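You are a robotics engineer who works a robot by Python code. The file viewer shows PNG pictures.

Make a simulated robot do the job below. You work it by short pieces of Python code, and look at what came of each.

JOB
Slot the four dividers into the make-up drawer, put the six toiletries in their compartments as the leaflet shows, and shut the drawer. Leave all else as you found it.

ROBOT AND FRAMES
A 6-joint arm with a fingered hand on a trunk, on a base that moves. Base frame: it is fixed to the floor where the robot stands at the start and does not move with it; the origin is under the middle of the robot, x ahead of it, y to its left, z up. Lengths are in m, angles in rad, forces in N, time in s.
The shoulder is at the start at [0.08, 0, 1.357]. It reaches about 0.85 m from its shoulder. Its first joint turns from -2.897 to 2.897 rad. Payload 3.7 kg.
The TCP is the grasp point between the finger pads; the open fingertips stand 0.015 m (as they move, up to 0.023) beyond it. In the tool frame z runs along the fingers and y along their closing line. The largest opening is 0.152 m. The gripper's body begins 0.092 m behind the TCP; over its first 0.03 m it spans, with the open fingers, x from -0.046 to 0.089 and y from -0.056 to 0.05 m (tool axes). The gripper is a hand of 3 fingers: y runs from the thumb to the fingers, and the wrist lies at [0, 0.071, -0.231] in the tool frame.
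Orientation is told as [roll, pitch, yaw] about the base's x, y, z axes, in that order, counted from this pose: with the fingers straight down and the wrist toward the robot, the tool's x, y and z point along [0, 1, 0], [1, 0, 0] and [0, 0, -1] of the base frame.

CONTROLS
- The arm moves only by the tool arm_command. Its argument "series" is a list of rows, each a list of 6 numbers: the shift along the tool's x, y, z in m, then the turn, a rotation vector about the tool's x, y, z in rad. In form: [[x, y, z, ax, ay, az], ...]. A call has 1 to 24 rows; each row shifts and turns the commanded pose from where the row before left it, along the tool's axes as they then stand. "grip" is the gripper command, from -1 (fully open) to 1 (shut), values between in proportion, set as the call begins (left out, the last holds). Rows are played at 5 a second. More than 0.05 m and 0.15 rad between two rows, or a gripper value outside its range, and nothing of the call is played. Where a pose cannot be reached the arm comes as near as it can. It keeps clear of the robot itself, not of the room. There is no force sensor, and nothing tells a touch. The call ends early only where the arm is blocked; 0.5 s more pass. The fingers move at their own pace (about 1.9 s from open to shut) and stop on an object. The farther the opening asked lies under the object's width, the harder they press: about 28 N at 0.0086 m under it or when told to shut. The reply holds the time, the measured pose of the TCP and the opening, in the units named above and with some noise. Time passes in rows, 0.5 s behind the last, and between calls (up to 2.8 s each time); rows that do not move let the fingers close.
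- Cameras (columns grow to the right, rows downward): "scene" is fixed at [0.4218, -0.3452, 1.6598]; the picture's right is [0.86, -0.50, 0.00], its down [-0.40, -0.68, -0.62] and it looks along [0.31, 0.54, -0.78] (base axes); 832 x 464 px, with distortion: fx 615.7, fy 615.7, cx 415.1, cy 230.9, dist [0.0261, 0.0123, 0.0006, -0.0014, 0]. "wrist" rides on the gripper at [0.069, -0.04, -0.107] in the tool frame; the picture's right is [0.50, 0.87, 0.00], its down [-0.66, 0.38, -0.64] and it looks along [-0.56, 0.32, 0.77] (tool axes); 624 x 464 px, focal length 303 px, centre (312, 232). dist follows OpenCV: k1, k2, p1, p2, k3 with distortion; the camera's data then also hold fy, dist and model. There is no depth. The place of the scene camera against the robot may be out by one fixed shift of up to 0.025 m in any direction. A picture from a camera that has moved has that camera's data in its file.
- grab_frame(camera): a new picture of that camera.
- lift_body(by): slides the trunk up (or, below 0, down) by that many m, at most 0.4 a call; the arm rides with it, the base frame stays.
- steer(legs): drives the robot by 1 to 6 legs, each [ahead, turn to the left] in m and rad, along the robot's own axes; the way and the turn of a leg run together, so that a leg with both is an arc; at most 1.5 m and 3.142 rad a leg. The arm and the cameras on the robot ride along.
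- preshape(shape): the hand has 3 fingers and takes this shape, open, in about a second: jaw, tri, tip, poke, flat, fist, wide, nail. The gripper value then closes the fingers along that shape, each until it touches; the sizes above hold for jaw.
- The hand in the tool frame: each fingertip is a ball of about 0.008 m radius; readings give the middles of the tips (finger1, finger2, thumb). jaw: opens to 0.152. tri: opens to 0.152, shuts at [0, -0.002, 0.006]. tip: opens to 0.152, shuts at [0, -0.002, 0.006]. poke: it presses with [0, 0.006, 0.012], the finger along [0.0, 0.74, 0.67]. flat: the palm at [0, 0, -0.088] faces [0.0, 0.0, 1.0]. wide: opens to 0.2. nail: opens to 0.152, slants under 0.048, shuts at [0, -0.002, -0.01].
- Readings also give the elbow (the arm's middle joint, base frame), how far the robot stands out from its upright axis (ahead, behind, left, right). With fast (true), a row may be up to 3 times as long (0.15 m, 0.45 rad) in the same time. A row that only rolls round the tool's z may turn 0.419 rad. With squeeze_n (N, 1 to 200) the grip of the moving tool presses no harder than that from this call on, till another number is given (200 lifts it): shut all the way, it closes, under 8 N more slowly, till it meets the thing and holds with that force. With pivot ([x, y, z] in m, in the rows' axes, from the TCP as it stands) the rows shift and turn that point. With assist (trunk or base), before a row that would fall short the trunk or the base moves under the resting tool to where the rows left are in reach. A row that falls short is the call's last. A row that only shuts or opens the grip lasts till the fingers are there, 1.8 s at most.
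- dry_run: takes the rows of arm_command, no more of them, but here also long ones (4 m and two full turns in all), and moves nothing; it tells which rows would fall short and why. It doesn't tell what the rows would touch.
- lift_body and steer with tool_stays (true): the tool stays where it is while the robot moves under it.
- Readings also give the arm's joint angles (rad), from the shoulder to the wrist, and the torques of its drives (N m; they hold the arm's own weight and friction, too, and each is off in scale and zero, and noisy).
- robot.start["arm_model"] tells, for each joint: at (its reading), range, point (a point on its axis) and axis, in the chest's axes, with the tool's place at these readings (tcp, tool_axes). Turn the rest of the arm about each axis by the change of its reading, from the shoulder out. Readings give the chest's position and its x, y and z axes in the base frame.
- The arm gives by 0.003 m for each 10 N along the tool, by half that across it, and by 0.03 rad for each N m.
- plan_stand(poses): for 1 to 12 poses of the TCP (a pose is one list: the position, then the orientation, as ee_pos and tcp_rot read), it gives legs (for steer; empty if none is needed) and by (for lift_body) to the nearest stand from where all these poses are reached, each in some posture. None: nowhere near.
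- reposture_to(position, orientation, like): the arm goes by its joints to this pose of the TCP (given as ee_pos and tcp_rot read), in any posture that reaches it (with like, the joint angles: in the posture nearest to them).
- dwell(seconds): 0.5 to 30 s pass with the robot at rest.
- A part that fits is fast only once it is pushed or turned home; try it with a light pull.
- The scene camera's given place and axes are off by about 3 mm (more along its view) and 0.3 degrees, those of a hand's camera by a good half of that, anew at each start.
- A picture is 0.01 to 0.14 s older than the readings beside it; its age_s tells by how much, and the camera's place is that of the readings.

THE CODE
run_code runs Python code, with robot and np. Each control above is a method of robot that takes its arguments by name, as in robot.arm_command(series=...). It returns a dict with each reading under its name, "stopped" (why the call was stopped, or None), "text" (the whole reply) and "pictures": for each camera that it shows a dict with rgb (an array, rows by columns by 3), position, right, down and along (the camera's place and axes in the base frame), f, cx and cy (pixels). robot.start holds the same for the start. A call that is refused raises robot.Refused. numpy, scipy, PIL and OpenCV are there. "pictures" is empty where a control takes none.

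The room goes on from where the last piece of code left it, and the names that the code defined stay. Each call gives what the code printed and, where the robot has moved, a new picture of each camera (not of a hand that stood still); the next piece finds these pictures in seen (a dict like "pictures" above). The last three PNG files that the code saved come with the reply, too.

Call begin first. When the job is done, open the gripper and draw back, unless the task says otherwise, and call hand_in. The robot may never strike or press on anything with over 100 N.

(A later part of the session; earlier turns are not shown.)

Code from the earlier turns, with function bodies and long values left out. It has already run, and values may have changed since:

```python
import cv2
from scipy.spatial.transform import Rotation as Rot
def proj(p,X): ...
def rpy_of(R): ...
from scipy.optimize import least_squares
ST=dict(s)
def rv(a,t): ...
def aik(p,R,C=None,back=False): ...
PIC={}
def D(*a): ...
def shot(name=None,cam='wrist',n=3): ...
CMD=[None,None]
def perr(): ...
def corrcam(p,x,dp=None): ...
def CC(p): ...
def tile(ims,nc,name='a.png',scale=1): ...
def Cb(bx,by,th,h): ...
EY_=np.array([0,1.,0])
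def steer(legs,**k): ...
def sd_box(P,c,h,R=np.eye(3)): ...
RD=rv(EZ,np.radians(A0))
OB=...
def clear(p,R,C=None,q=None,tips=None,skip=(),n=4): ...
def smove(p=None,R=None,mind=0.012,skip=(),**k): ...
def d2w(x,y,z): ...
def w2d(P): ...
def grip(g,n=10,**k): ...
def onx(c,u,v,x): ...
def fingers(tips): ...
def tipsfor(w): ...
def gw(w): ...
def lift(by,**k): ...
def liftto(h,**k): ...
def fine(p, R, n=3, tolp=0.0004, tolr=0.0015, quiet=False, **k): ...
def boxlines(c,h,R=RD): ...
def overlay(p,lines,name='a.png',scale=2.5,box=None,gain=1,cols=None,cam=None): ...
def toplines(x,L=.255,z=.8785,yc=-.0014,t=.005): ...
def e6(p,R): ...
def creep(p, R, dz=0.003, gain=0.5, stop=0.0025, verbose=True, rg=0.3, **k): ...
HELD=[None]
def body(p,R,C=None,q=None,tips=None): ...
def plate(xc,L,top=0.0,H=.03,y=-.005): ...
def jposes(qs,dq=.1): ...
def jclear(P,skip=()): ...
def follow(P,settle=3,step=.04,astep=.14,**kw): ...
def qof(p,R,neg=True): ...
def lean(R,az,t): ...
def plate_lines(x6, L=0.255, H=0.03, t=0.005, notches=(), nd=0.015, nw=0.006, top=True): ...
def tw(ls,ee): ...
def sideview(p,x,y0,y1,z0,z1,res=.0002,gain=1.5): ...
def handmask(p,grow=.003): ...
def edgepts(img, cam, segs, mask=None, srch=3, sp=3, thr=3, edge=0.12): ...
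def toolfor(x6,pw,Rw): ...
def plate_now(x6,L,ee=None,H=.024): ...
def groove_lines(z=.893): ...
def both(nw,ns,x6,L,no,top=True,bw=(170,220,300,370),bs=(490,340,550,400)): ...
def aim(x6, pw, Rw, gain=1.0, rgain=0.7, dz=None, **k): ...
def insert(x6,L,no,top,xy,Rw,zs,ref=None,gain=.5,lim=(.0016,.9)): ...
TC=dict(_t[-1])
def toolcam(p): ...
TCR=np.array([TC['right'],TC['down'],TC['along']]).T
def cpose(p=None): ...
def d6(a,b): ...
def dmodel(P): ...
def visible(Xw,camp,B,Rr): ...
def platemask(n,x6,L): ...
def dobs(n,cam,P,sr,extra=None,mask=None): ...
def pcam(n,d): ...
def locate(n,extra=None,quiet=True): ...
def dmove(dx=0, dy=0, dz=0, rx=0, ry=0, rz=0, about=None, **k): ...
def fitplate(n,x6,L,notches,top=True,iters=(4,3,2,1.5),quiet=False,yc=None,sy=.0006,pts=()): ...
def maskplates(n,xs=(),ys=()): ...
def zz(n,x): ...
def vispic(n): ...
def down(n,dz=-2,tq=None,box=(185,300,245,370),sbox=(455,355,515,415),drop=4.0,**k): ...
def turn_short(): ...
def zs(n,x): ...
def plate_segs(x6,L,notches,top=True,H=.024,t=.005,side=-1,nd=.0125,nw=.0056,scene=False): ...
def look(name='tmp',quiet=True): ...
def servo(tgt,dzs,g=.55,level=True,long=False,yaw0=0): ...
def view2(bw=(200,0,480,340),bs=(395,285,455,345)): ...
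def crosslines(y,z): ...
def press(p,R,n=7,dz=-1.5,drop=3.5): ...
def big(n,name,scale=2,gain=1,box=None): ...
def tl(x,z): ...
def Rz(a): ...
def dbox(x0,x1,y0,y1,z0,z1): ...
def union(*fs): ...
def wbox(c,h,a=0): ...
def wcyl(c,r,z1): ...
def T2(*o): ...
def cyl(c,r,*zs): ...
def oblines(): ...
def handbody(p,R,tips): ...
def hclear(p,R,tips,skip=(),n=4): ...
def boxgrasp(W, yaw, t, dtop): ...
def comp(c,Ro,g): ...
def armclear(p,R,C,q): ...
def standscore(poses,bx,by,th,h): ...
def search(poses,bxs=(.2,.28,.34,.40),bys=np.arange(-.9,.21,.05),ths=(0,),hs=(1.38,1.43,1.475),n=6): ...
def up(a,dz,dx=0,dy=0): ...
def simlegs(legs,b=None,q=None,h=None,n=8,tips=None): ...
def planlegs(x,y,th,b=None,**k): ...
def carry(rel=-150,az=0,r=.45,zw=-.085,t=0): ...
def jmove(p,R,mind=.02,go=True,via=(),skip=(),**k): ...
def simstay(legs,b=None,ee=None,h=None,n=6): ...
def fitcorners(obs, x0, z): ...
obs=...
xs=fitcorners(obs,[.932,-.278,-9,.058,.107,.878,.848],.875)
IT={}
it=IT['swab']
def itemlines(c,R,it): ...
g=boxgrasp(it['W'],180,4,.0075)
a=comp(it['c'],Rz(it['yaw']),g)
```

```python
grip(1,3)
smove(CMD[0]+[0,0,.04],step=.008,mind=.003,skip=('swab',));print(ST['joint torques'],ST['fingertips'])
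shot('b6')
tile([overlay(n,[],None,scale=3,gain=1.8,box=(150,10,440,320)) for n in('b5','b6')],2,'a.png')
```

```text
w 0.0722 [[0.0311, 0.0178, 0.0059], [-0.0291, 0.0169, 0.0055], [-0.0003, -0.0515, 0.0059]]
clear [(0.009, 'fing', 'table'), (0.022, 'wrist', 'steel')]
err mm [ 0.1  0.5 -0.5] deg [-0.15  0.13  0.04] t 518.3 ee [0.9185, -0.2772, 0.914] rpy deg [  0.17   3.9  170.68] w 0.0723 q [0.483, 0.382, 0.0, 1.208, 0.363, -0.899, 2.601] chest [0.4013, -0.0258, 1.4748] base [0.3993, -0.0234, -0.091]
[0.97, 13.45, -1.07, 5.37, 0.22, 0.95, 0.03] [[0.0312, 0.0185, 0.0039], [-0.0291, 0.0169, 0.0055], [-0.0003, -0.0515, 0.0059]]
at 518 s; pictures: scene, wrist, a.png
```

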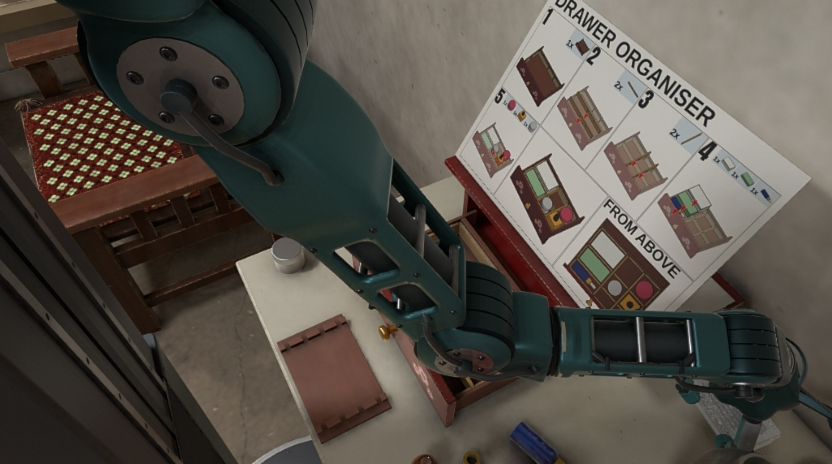

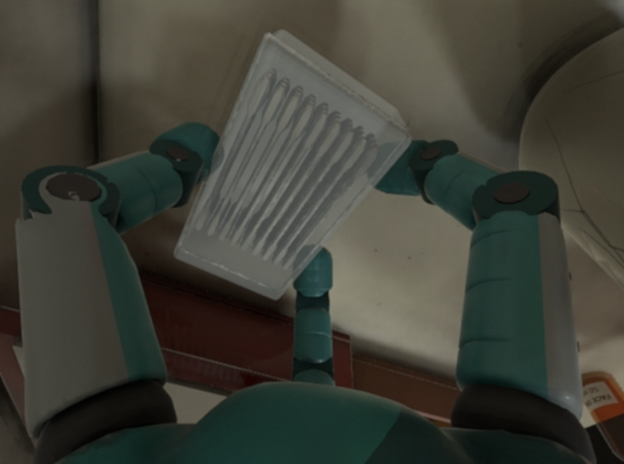

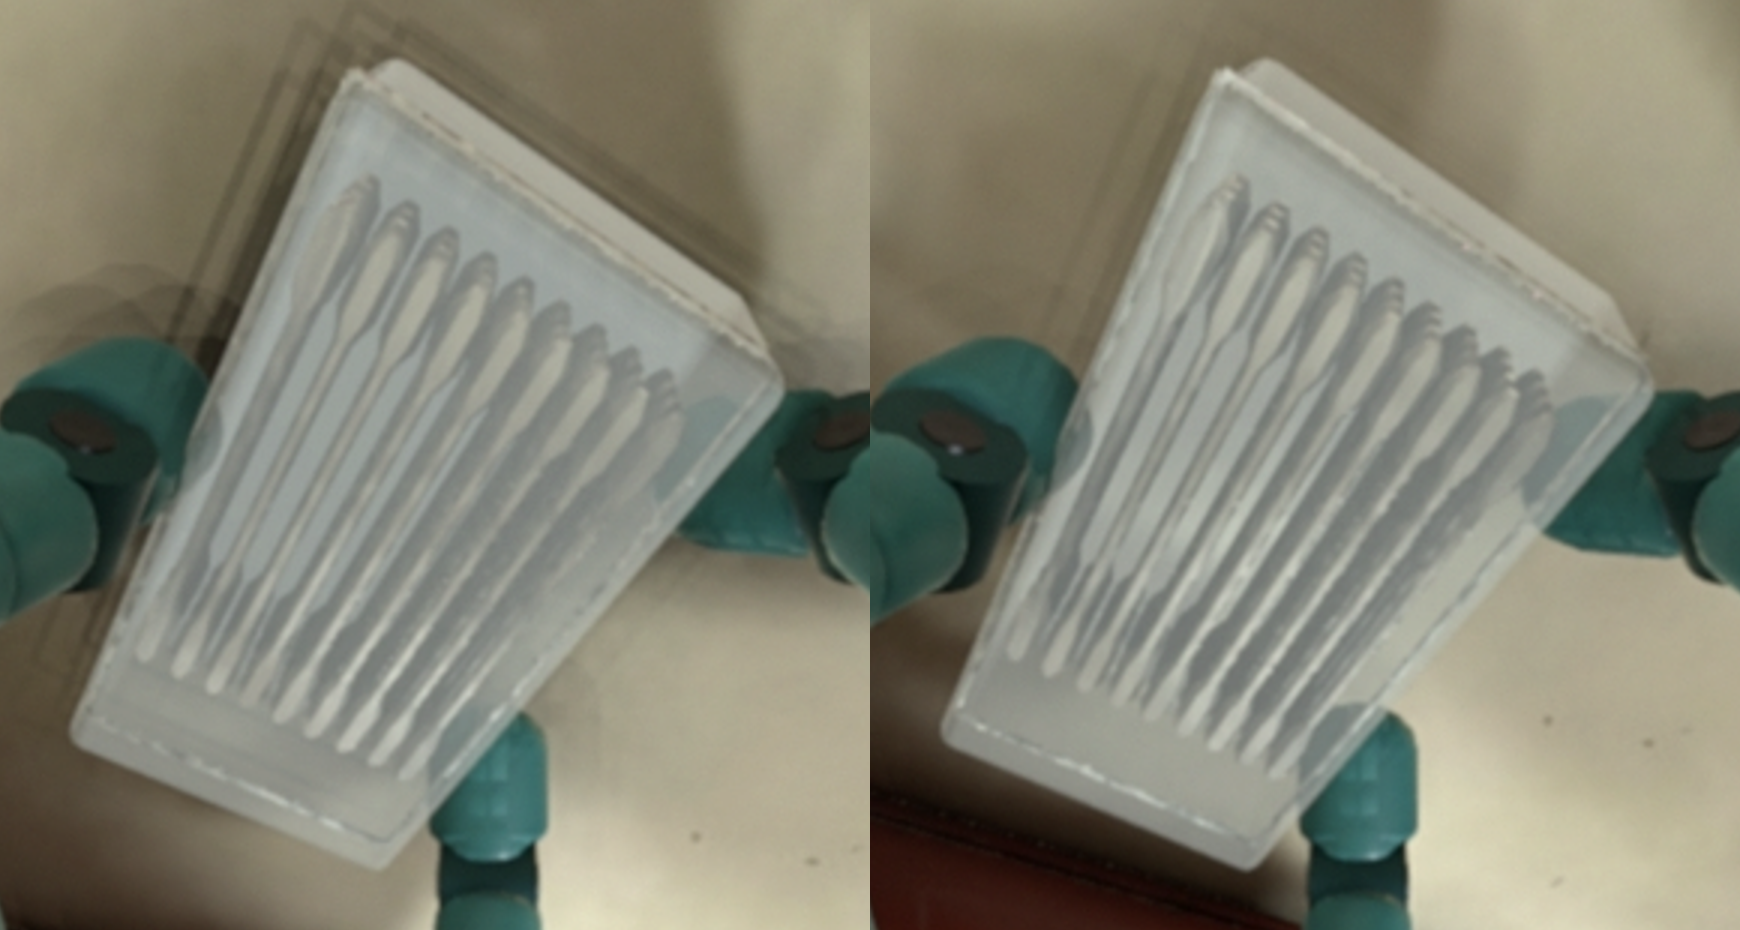

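```python
def pnp(obs,it,x0,prior=.005):
    # pose of the object (top middle) in the tool frame
    c0,R0=x0
    def P(d): return c0+d[:3],Rot.from_rotvec(d[3:]).as_matrix()@R0
    def f(d):
        c,R=P(d);X=np.array([c+R@[sx*it['W']/2,sy*it['L']/2,0 if top else -it['H']] for sx,sy,top,u,v in obs])
        return np.r_[(proj(TC,X)-np.array([o[3:] for o in obs])).ravel(),d[:3]/prior,d[3:]/.1]
    s=least_squares(f,np.zeros(6),x_scale=1e-3);print('shift mm',(s.x[:3]*1000).round(1),'turn deg',np.degrees(s.x[3:]).round(1),'res',s.fun[:-6].round(1));return P(s.x)
def inhand(c,Ro,ee): return ee[1].T@(np.array(c)-ee[0]),ee[1].T@Ro
x0=inhand(it['c'],Rz(it['yaw']),(PIC['b4']['ee'][0],PIC['b4']['ee'][1]))
cr=lambda u,v:(150+u/3-.5,10+v/3-.5)
obs=[(1,-1,1,*cr(352,65)),(-1,-1,1,*cr(790,380)),(-1,1,1,*cr(386,876)),(1,1,1,*cr(66,742)),(1,-1,0,*cr(390,52)),(-1,-1,0,*cr(745,292))]
IH=pnp(obs,it,x0);print(IH[0])
overlay('b6',itemlines(*IH,it),'a.png',scale=3.5,gain=1.8,box=(150,10,440,320),cam=TC);
```

```text
shift mm [-1.7 -3.  -0.3] turn deg [ 0.9 -1.1  0.9] res [-0.4  1.1  1.4 -2.6 -0.6 -1.2 -0.2  0.  -0.9 -0.6  0.5  3.2]
[-0.0022 -0.0173 -0.0031]
at 518 s; pictures: a.png
```

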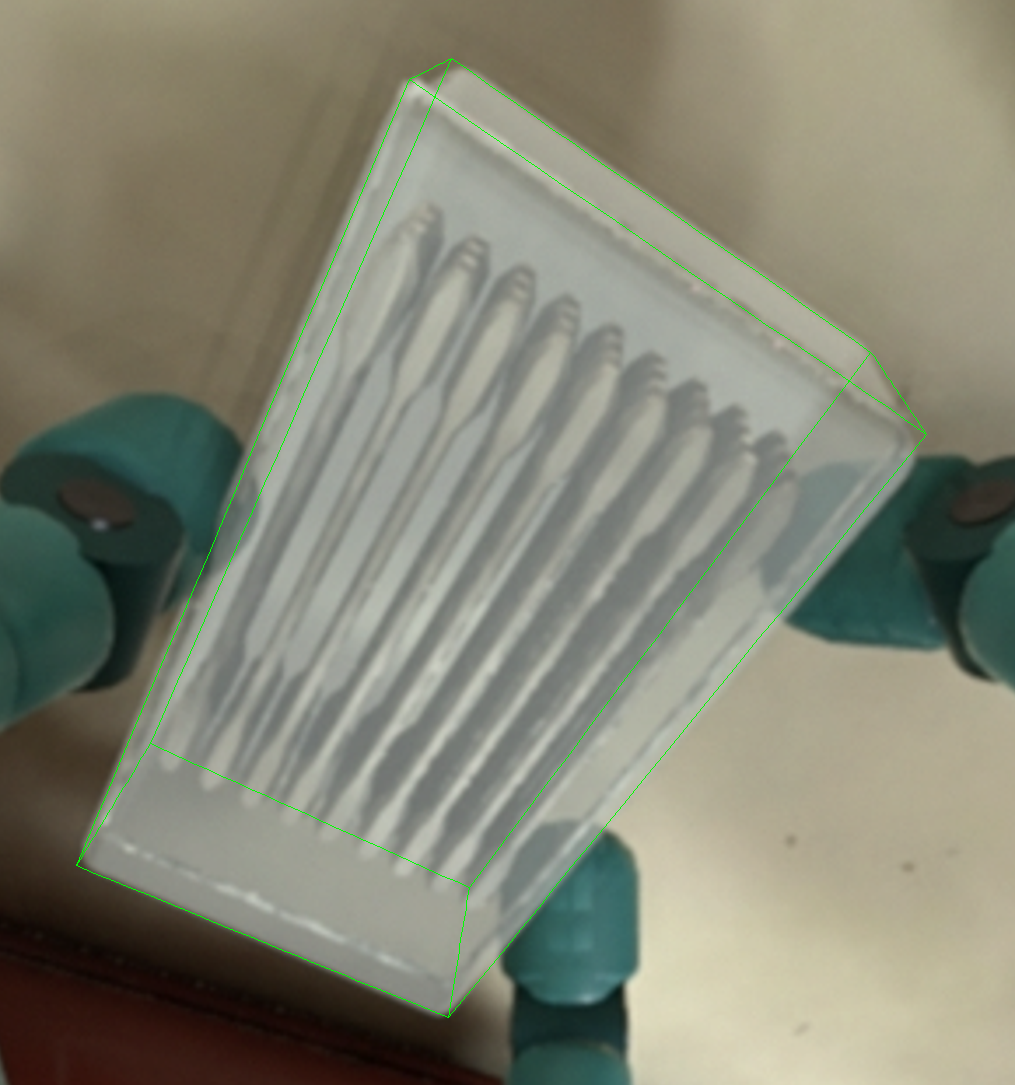

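```python
OB.pop('swab')
def heldpts(IH,it,r=.002):
    c,R=IH;return [(c+R@[x*(it['W']/2-r),y*(it['L']/2-r),-r-z*(it['H']-2*r)],r) for x in(-1,0,1) for y in(-1,-.5,0,.5,1) for z in(0,1)]
HELD[0]=heldpts(IH,it)
def toolfor(c,Ro,IH): R=Ro@IH[1].T;return np.array(c)-R@IH[0],R
smove(CMD[0]+[-.003,-.003,.10],step=.02,mind=.012)
smove(CMD[0]+[-.005,-.003,.125],step=.025,mind=.012)
b=toolfor(d2w(.0465,.066,.9155),RD@rv(EY_,np.radians(-3)),IH);print(b[0],np.degrees(rpy_of(b[1])))
print(hclear(*b,ST['fingertips'],n=6))
for by in (.2,.25,.3,.35,.4):
    for bx in (.22,.28,.34): print(bx,by,standscore([b,up(b,.1)],bx,by,0,1.475)[1].round(2),aik(*b,Cb(bx,by,0,1.475))[0][1].round(2))
```

```text
clear [(0.028, 'fing', 'steel'), (0.035, 'fing', 'case')]
err mm [-0.2  1.5  1.8] deg [-0.15  0.13  0.04] t 520.6 ee [0.9152, -0.2792, 1.0163] rpy deg [  0.17   3.9  170.68] w 0.0727 q [0.492, 0.401, 0.0, 1.562, 0.302, -1.257, 2.731] chest [0.4012, -0.0258, 1.4748] base [0.3993, -0.0234, -0.091]
clear [(0.035, 'fing', 'steel'), (0.039, 'fing', 'leaflet')]
err mm [-0.4  1.9  3.6] deg [-0.15  0.13  0.04] t 522.9 ee [0.91, -0.2818, 1.1431] rpy deg [  0.17   3.9  170.68] w 0.0725 q [0.504, 0.559, 0.0, 1.817, 0.295, -1.653, 2.841] chest [0.4013, -0.0259, 1.4748] base [0.3993, -0.0234, -0.091]
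[0.7558 0.1014 0.9106] [  1.429    6.0584 179.0349]
[(4.1, 'fing', 'drawer'), (7.0, 'fing', 'div'), (9.0, 'fing', 'case'), (26.1, 'fing', 'leaflet'), (46.5, 'fing', 'table'), (62.7, 'cam', 'case')]
0.22 0.2 0.09 [ 0.25  0.22  0.    1.42  0.19 -0.85  2.84]
0.28 0.2 0.12 [ 0.29  0.05  0.    1.64  0.23 -0.91  2.79]
0.34 0.2 0.18 [ 0.36 -0.12  0.    1.83  0.28 -0.95  2.72]
0.22 0.25 0.22 [ 0.37  0.27  0.    1.35  0.31 -0.86  2.67]
0.28 0.25 0.26 [ 0.44  0.1   0.    1.58  0.35 -0.94  2.62]
0.34 0.25 0.32 [ 0.53 -0.06  0.    1.76  0.41 -1.    2.53]
0.22 0.3 0.33 [ 0.49  0.34  0.    1.24  0.42 -0.87  2.51]
0.28 0.3 0.38 [ 0.57  0.17  0.    1.48  0.45 -0.97  2.46]
0.34 0.3 0.45 [ 0.67  0.03  0.    1.67  0.51 -1.05  2.37]
0.22 0.35 0.45 [ 0.59  0.43  0.    1.09  0.51 -0.87  2.36]
0.28 0.35 0.49 [ 0.68  0.26  0.    1.36  0.53 -0.99  2.33]
0.34 0.35 0.55 [ 0.79  0.12  0.    1.55  0.58 -1.09  2.25]
0.22 0.4 0.3 [ 0.68  0.56  0.    0.88  0.61 -0.84  2.19]
0.28 0.4 0.59 [ 0.77  0.38  0.    1.18  0.61 -0.99  2.19]
0.34 0.4 0.59 [ 0.88  0.24  0.    1.39  0.64 -1.11  2.14]
at 523 s; pictures: scene, wrist
```

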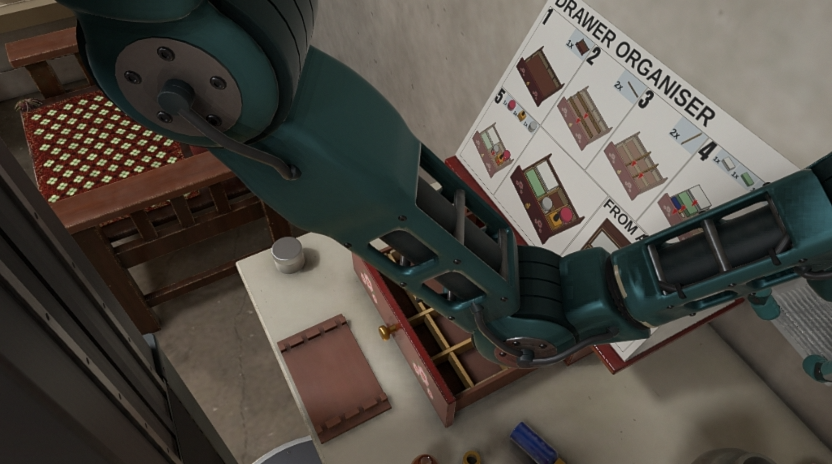

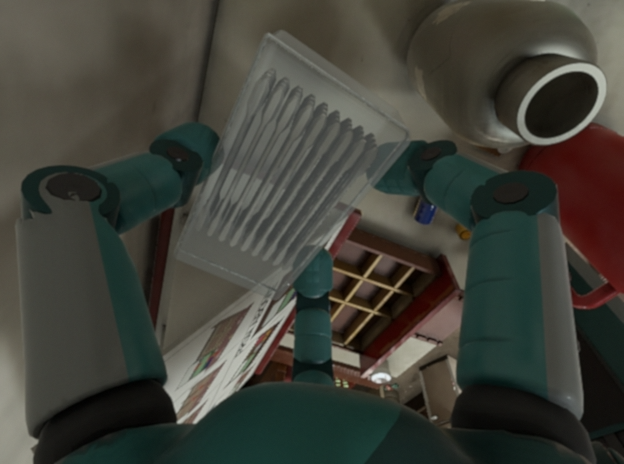

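```python
p,R=np.array([.77,.0,1.07]),lean(D(0,0,218),0,4)
legs=[[-.15,0],[0,np.radians(86)],[.25,0]]
print(simstay(legs,ee=(p,R)))
via=[(np.array([.82,-.25,1.14]),lean(D(0,0,190),0,4)),(np.array([.78,-.12,1.10]),lean(D(0,0,205),0,4))]
jmove(p,R,via=via,step=.03)
```

```text
(np.float64(0.2), np.float64(0.3), {'handle': 0.135, 'column': 0.079, 'leaflet': 0.244}, array([0.293, 0.235, 1.407]))
q [-0.05 -0.07  0.    2.45  0.44 -1.72  2.63] clear [(0.034, 'held', 'leaflet'), (0.054, 'held', 'steel'), (0.055, 'fing', 'leaflet')] max tilt 4
err mm [-1.3 -0.1 -1.4] deg [ 0.29  0.01 -0.15] t 527.4 ee [0.7687, -0.0001, 1.0686] rpy deg [   2.23    3.32 -142.09] w 0.0725 q [-0.04, -0.07, 0.0, 2.443, 0.445, -1.719, 2.632] chest [0.4011, -0.0255, 1.4748] base [0.3993, -0.0234, -0.091]
at 527 s; pictures: scene, wrist
```

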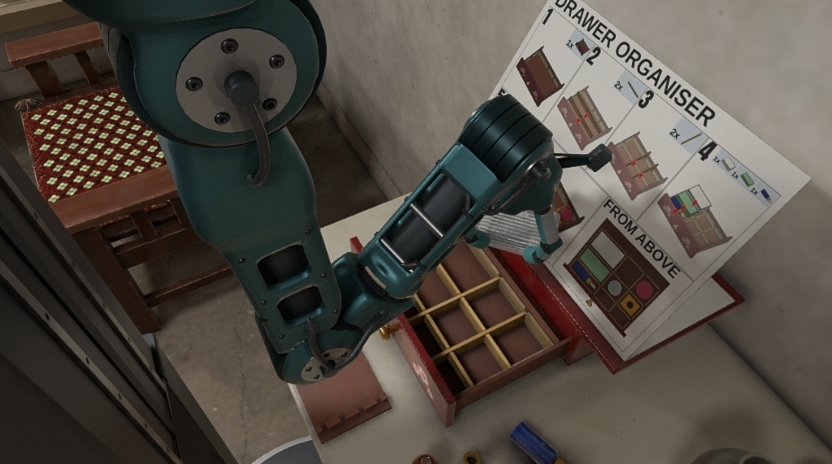

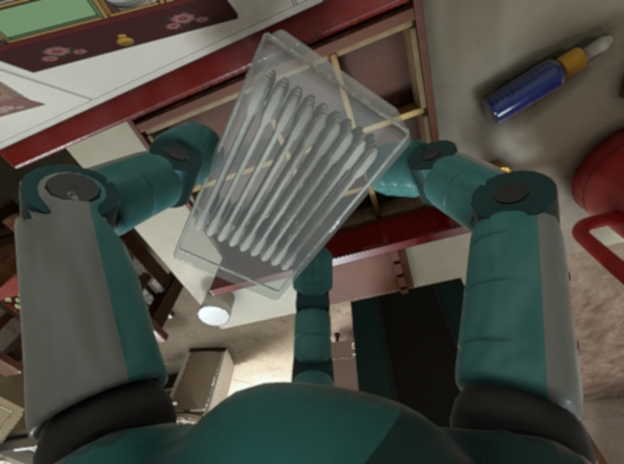

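```python
legs=[[-.15,0],[0,np.radians(86)],[.30,0],[0,np.radians(-75)]]
print(simstay(legs))
steer(legs,tool_stays=True)
```

```text
(np.float64(0.18), np.float64(0.3), {'handle': 0.135, 'column': 0.073, 'leaflet': 0.244}, array([0.301, 0.285, 0.098]))
t 561.1 ee [0.7706, -0.001, 1.069] rpy deg [   2.52    2.92 -142.15] w 0.072 q [0.932, 0.571, 0.0, 1.482, 0.773, -1.826, 1.943] chest [0.3034, 0.286, 1.4738] base [0.3013, 0.285, 0.116]
base [0.3034 0.286 ] 6.528747279266578
at 561 s; pictures: scene, wrist
```

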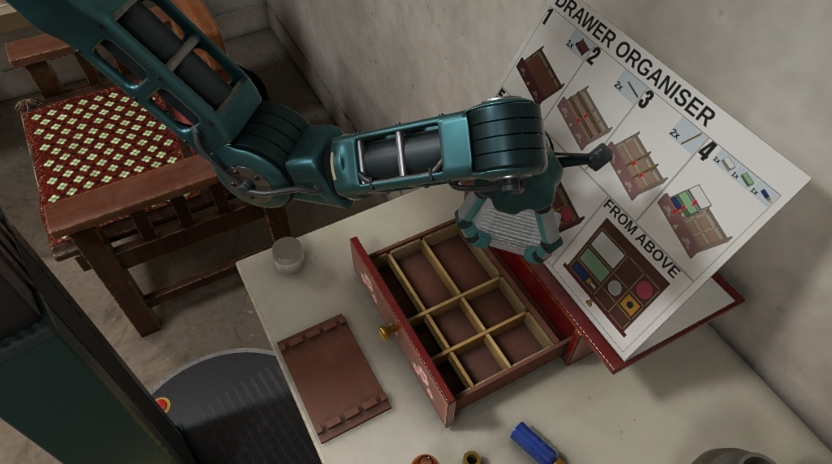

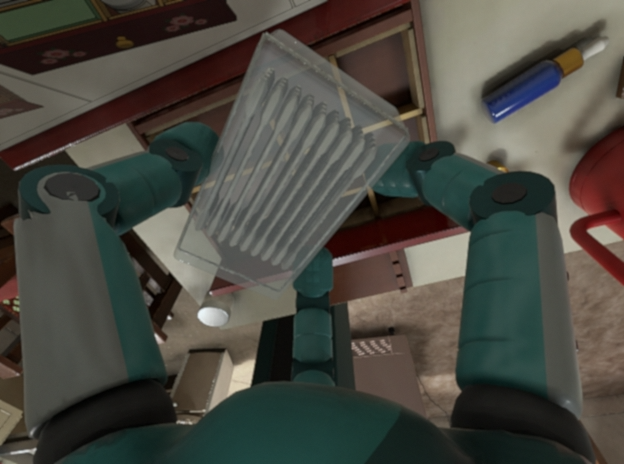

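```python
def dlines():
    L=[]
    for x in(.0117,-.048): L+=[(d2w(x+s*.0024,-.126,.8895),d2w(x+s*.0024,.123,.8895)) for s in(-1,1)]
    for y in(.0063,-.0635): L+=crosslines(y,.8895)
    P=[d2w(x,y,.8987) for x,y in((-.0903,.1276),(.0854,.1276),(.0854,-.1304),(-.0903,-.1304))];L+=list(zip(P[:-1],P[1:]))
    L+=[(d2w(x,-.146,.94),d2w(x,.143,.94)) for x in(-.0903,-.102)]
    return L
jmove(*up(b,.045),via=[up(b,.11,dx=-.01)],mind=.005,step=.02)
shot('b7')
e=PIC['b7']['ee']
overlay('b7',dlines()+itemlines(e[0]+e[1]@IH[0],e[1]@IH[1],it),'a.png',scale=2.4,gain=1.5);
```

```text
q [ 0.7   0.11  0.    1.74  0.42 -1.16  2.53] clear [(0.012, 'fing', 'case'), (0.025, 'held', 'case'), (0.03, 'fing', 'leaflet')] max tilt 6
err mm [ 0.7 -0.9 -0.6] deg [ 0.22 -0.13 -0.08] t 564.8 ee [0.7565, 0.1005, 0.955] rpy deg [  1.2    6.19 178.93] w 0.072 q [0.705, 0.117, 0.0, 1.731, 0.426, -1.155, 2.531] chest [0.3034, 0.2862, 1.4738] base [0.3013, 0.285, 0.116]
at 565 s; pictures: scene, wrist, a.png
```

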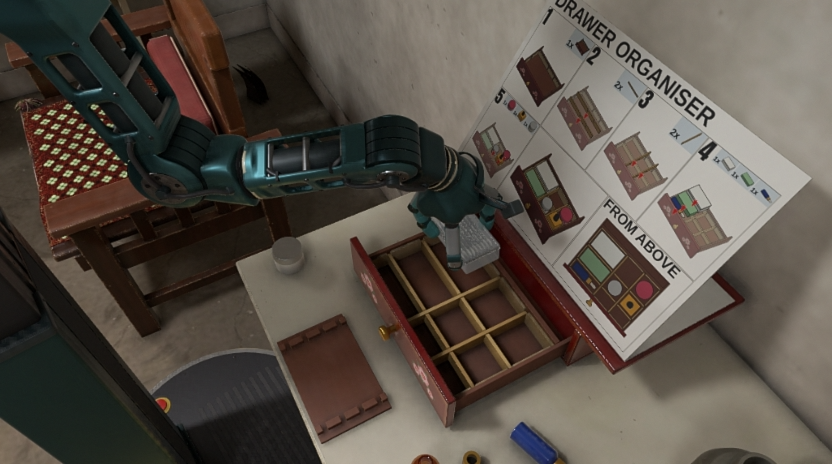

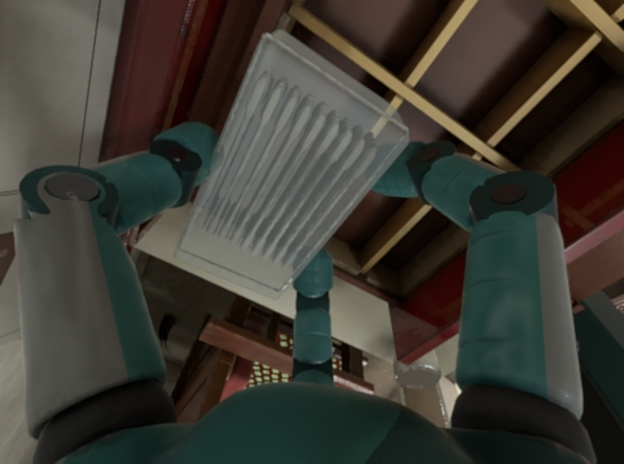

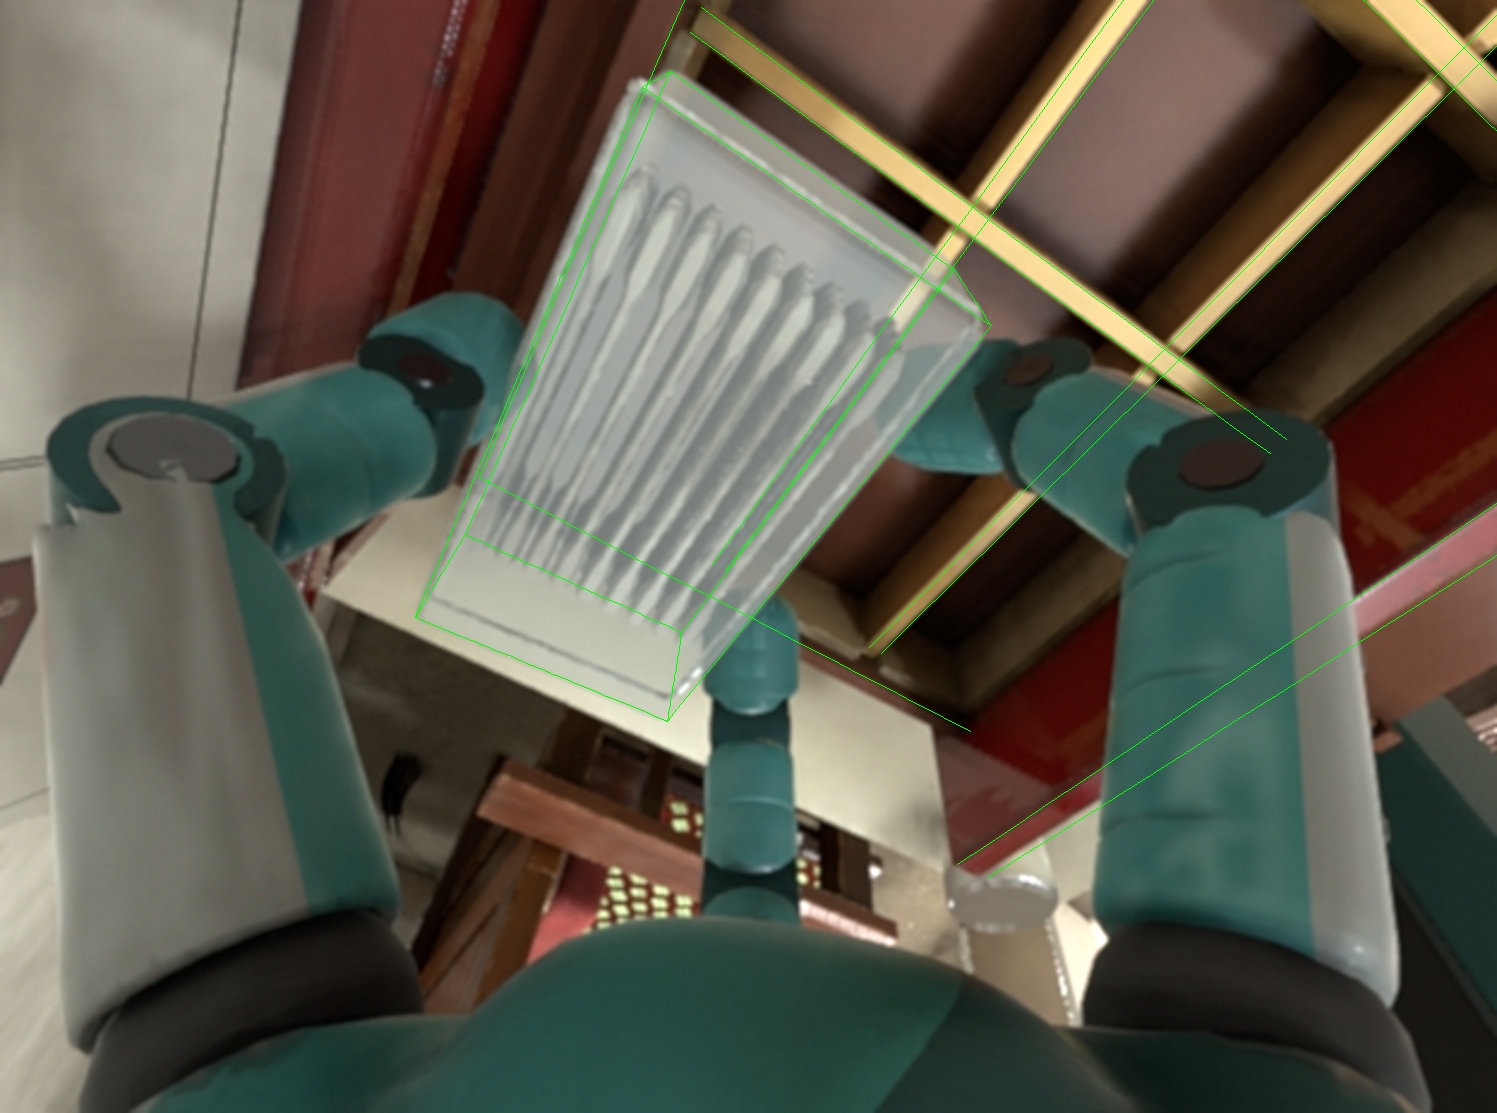

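```python
def itemmask(IH,it,pad=.003):
    m=np.zeros((464,624),np.uint8);c,R=IH
    P=np.array([q for l in boxlines(c-R@[0,0,it['H']/2],np.array([it['W'],it['L'],it['H']])/2+pad,R) for q in np.linspace(*l,6)])
    cv2.fillConvexPoly(m,cv2.convexHull(proj(TC,P).astype(np.int32)),1);return m
def divsegs():
    L=[]
    for x in(.0117,-.048):
        for y0,y1 in((-.122,-.069),(-.058,.001),(.012,.119)): L+=[(d2w(x+s*.0024,y0,.8895),d2w(x+s*.0024,y1,.8895)) for s in(-1,1)]
    for y in(.0063,-.0635):
        for x0,x1 in((-.082,-.053),(-.043,.006),(.017,.078)): L+=[(d2w(x0,y+s*.0024,.8895),d2w(x1,y+s*.0024,.8895)) for s in(-1,1)]
    L+=[(d2w(x,-.14,.94),d2w(x,.14,.94)) for x in(-.0903,-.102)]
    return np.array(L)
DV=divsegs()
def loc2(n,extra=None,show=None):
    c0=CC(n);d=np.zeros(6);mask=handmask(n)
    if extra is not None: mask=mask|extra
    for sr in(4,3,2):
        E=edgepts(PIC[n]['rgb'],corrcam(c0,np.zeros(6),d),DV,mask,sr,sp=6,thr=8,edge=.25)
        K=np.array([e[0] for e in E]);T=np.array([e[1] for e in E])[:,None];U=np.array([e[2] for e in E]);N=np.array([e[3] for e in E]);X=DV[K,0]*(1-T)+DV[K,1]*T
        f=lambda d:np.r_[((proj(corrcam(c0,np.zeros(6),d),X)-U)*N).sum(1)/1.0,d[:3]/.0007,d[3:]/.001]
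        r=least_squares(f,d,x_scale=1e-3,loss='soft_l1');d=r.x
    c=corrcam(c0,np.zeros(6),d);Rc=np.array([c['right'],c['down'],c['along']]).T;U_,_,V_=np.linalg.svd(Rc);R=U_@V_@TCR.T
    ee=(c['position']-R@TC['position'],R);PIC[n]['ee']=ee
    print('  loc n',len(K),'rms %.2f'%np.sqrt(np.mean(r.fun[:-6]**2)),'vis-cmd',d6(ee,CMD));return ee
def where(ee,IH,it):
    c=ee[0]+ee[1]@IH[0];R=ee[1]@IH[1];bt=c-R@[0,0,it['H']]
    print('  bottom mid',(np.array(w2d(bt))*1000).round(1),'turn',np.degrees(Rot.from_matrix(RD.T@R).as_rotvec()).round(1),'tq',ST['joint torques']);return np.array(w2d(bt))*1000
def look2(n='tmp',pic='a.png'):
    shot(n,n=2);ee=loc2(n,itemmask(IH,it));m=where(ee,IH,it)
    if pic: overlay(vispic(n),dlines()+itemlines(ee[0]+ee[1]@IH[0],ee[1]@IH[1],it),pic,scale=2.4,gain=1.5,box=(60,0,624,360))
    return m
smove(b[0]+[0,0,.013],b[1],step=.008,mind=.003)
m=look2()
```

```text
clear [(0.007, 'held', 'drawer'), (0.01, 'fing', 'case')]
err mm [-1.3  2.   1.2] deg [ 0.22 -0.13 -0.08] t 566.9 ee [0.7545, 0.1034, 0.9248] rpy deg [  1.2    6.19 178.93] w 0.072 q [0.7, 0.105, 0.0, 1.627, 0.447, -1.047, 2.48] chest [0.3034, 0.2861, 1.4738] base [0.3013, 0.285, 0.116]
  loc n 190 rms 0.53 vis-cmd [-0.46  0.84 -0.01  0.21 -0.15 -0.06]
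  bottom mid [ 47.6  66.9 899.1] turn [ 0.2 -3.1 -0.1] tq [0.95, 9.15, -1.35, 5.64, 0.28, 0.93, 0.07]
at 567 s; pictures: scene, wrist, a.png
```

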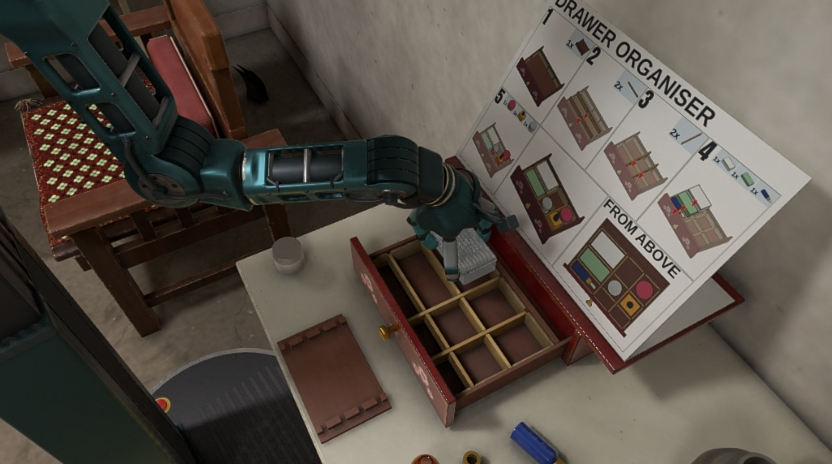

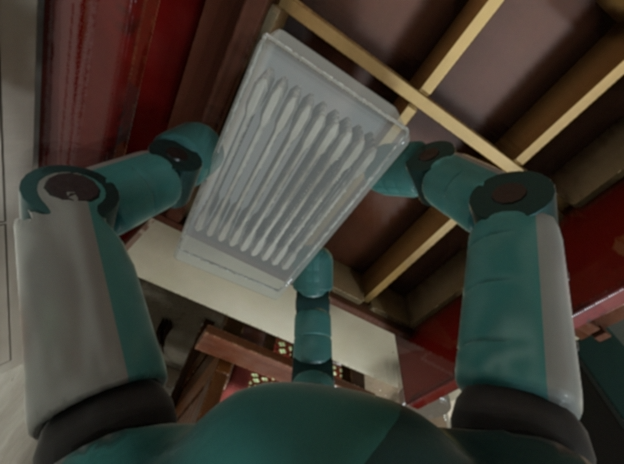

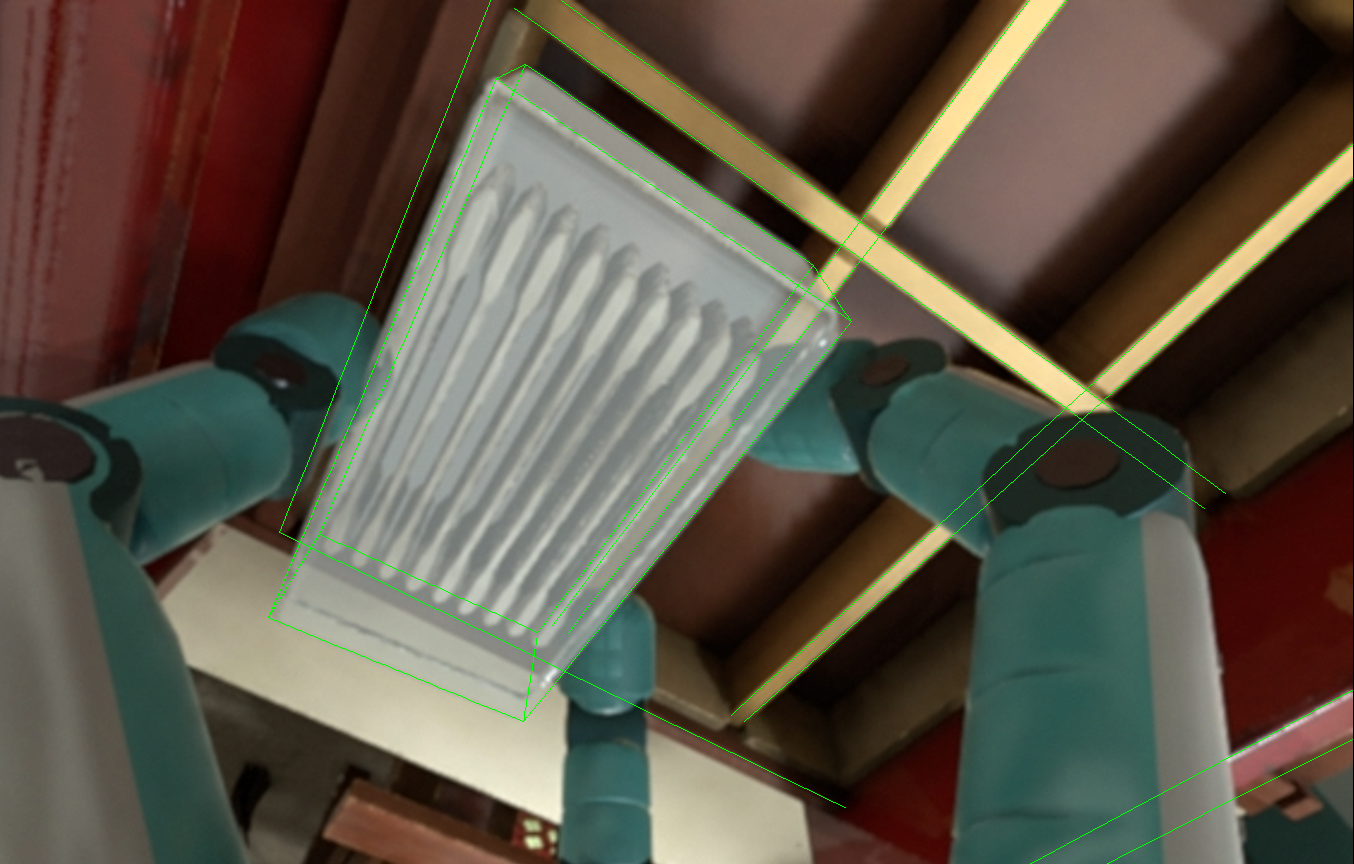

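```python
def wmove(dx=0,dy=0,dz=0,step=.003,**k): dmove(dx,dy,dz,about=CMD[0],step=step,**k)
wmove(-.3,-.8,-7);m=look2(pic=None)
wmove(0,0,-7);m=look2();print(hclear(*PIC['tmp']['ee'],ST['fingertips']))
```

```text
loc n 204 rms 0.54 vis-cmd [-1.06  1.16 -0.19  0.22 -0.22 -0.1 ]
  bottom mid [ 46.7  66.4 891.9] turn [ 0.2 -3.2 -0.1] tq [1.13, 9.1, -1.21, 5.66, 0.29, 0.94, 0.05]
  loc n 209 rms 0.53 vis-cmd [-1.48  1.46  0.44  0.24 -0.16 -0.16]
  bottom mid [ 46.3  66.7 885.5] turn [ 0.2 -3.2 -0.2] tq [0.84, 9.11, -1.27, 5.65, 0.31, 0.96, 0.08]
[(4.7, 'fing', 'drawer'), (6.0, 'fing', 'div'), (10.8, 'fing', 'case'), (27.9, 'fing', 'leaflet')]
at 571 s; pictures: scene, wrist, a.png
```

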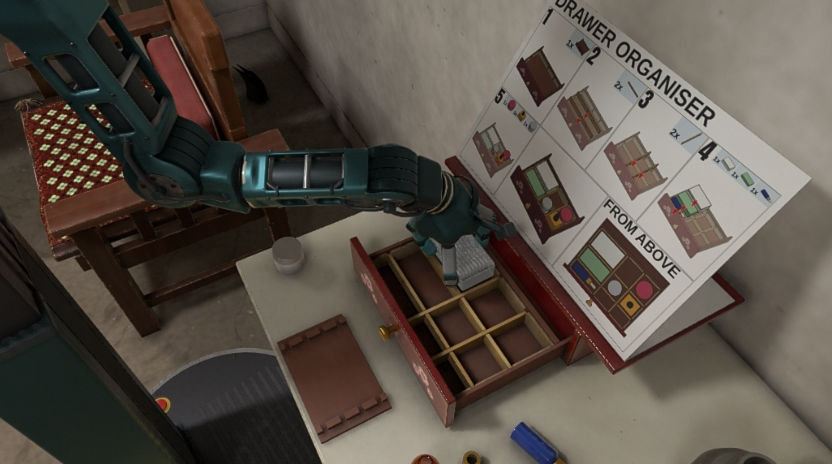

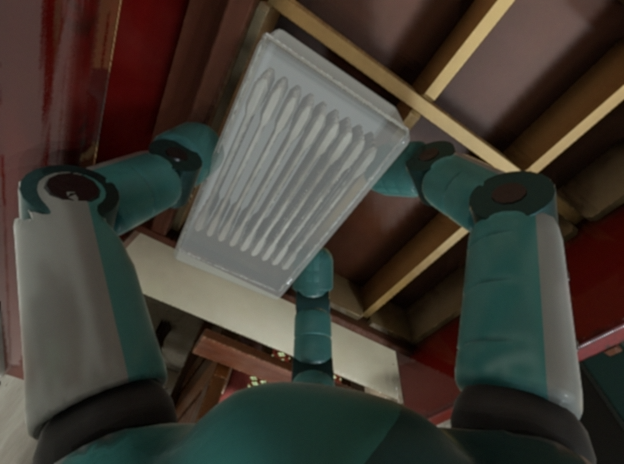

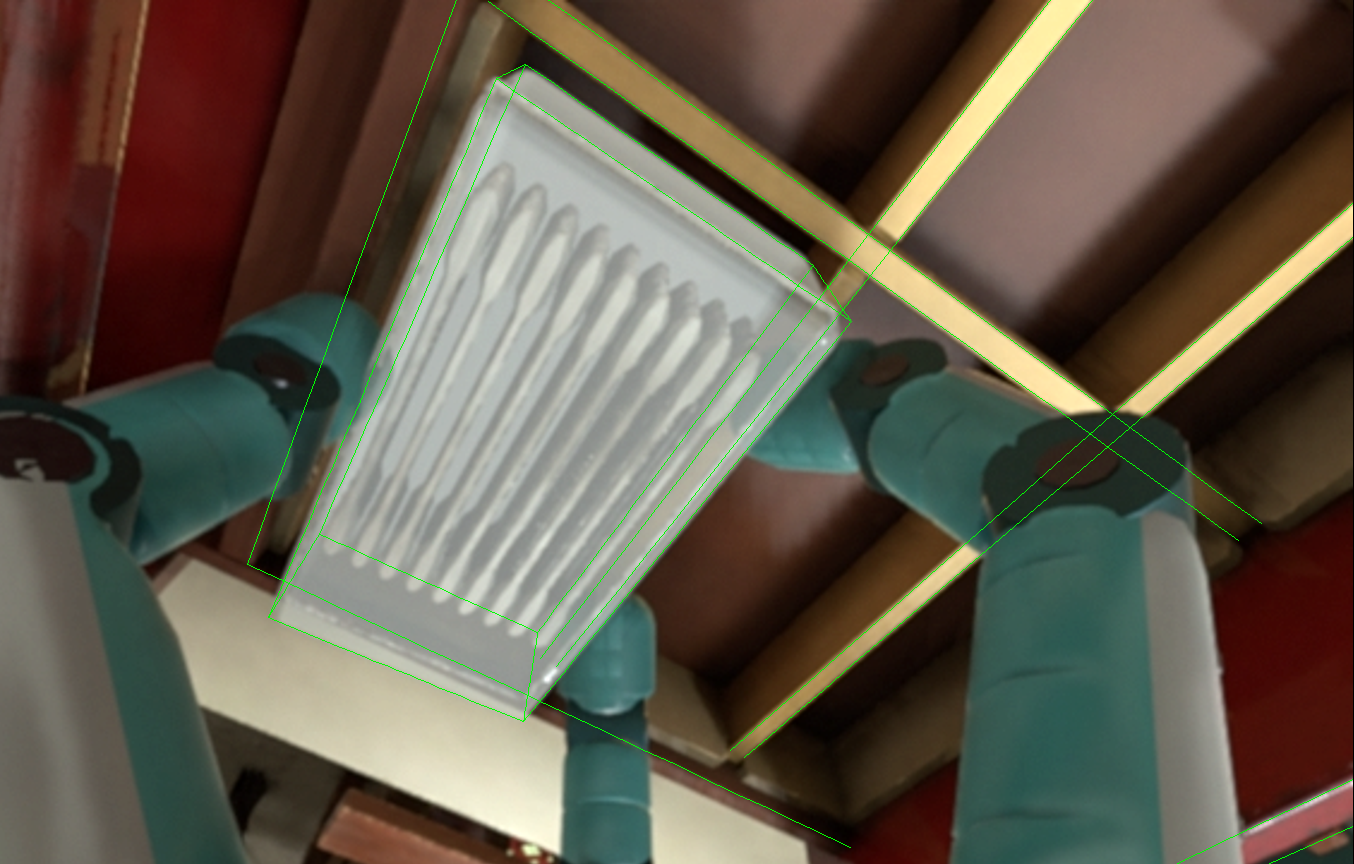

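```python
wmove(.4,-.4,-3.2);m=look2(pic=None)
grip(gw(.094),6);HELD[0]=None
wmove(-2,0,20,step=.006);wmove(-8,0,50,step=.015)
shot('b8');loc2('b8')
overlay(vispic('b8'),itemlines(d2w(.047,.066,.895),RD,it),'a.png',scale=2.2,gain=1.5);
```

```text
loc n 180 rms 0.49 vis-cmd [-1.47  0.58  1.49  0.24 -0.43 -0.1 ]
  bottom mid [ 46.8  65.4 883.5] turn [ 0.3 -3.4 -0.1] tq [1.18, 7.56, -1.28, 4.67, 0.08, 0.46, 0.04]
w 0.0983 [[0.0477, 0.0282, 0.0056], [-0.0484, 0.0285, 0.0066], [-0.0005, -0.063, 0.0056]]
  loc n 259 rms 0.65 vis-cmd [-1.31  2.13 -1.64  0.2  -0.1   0.  ]
at 578 s; pictures: scene, wrist, a.png
```

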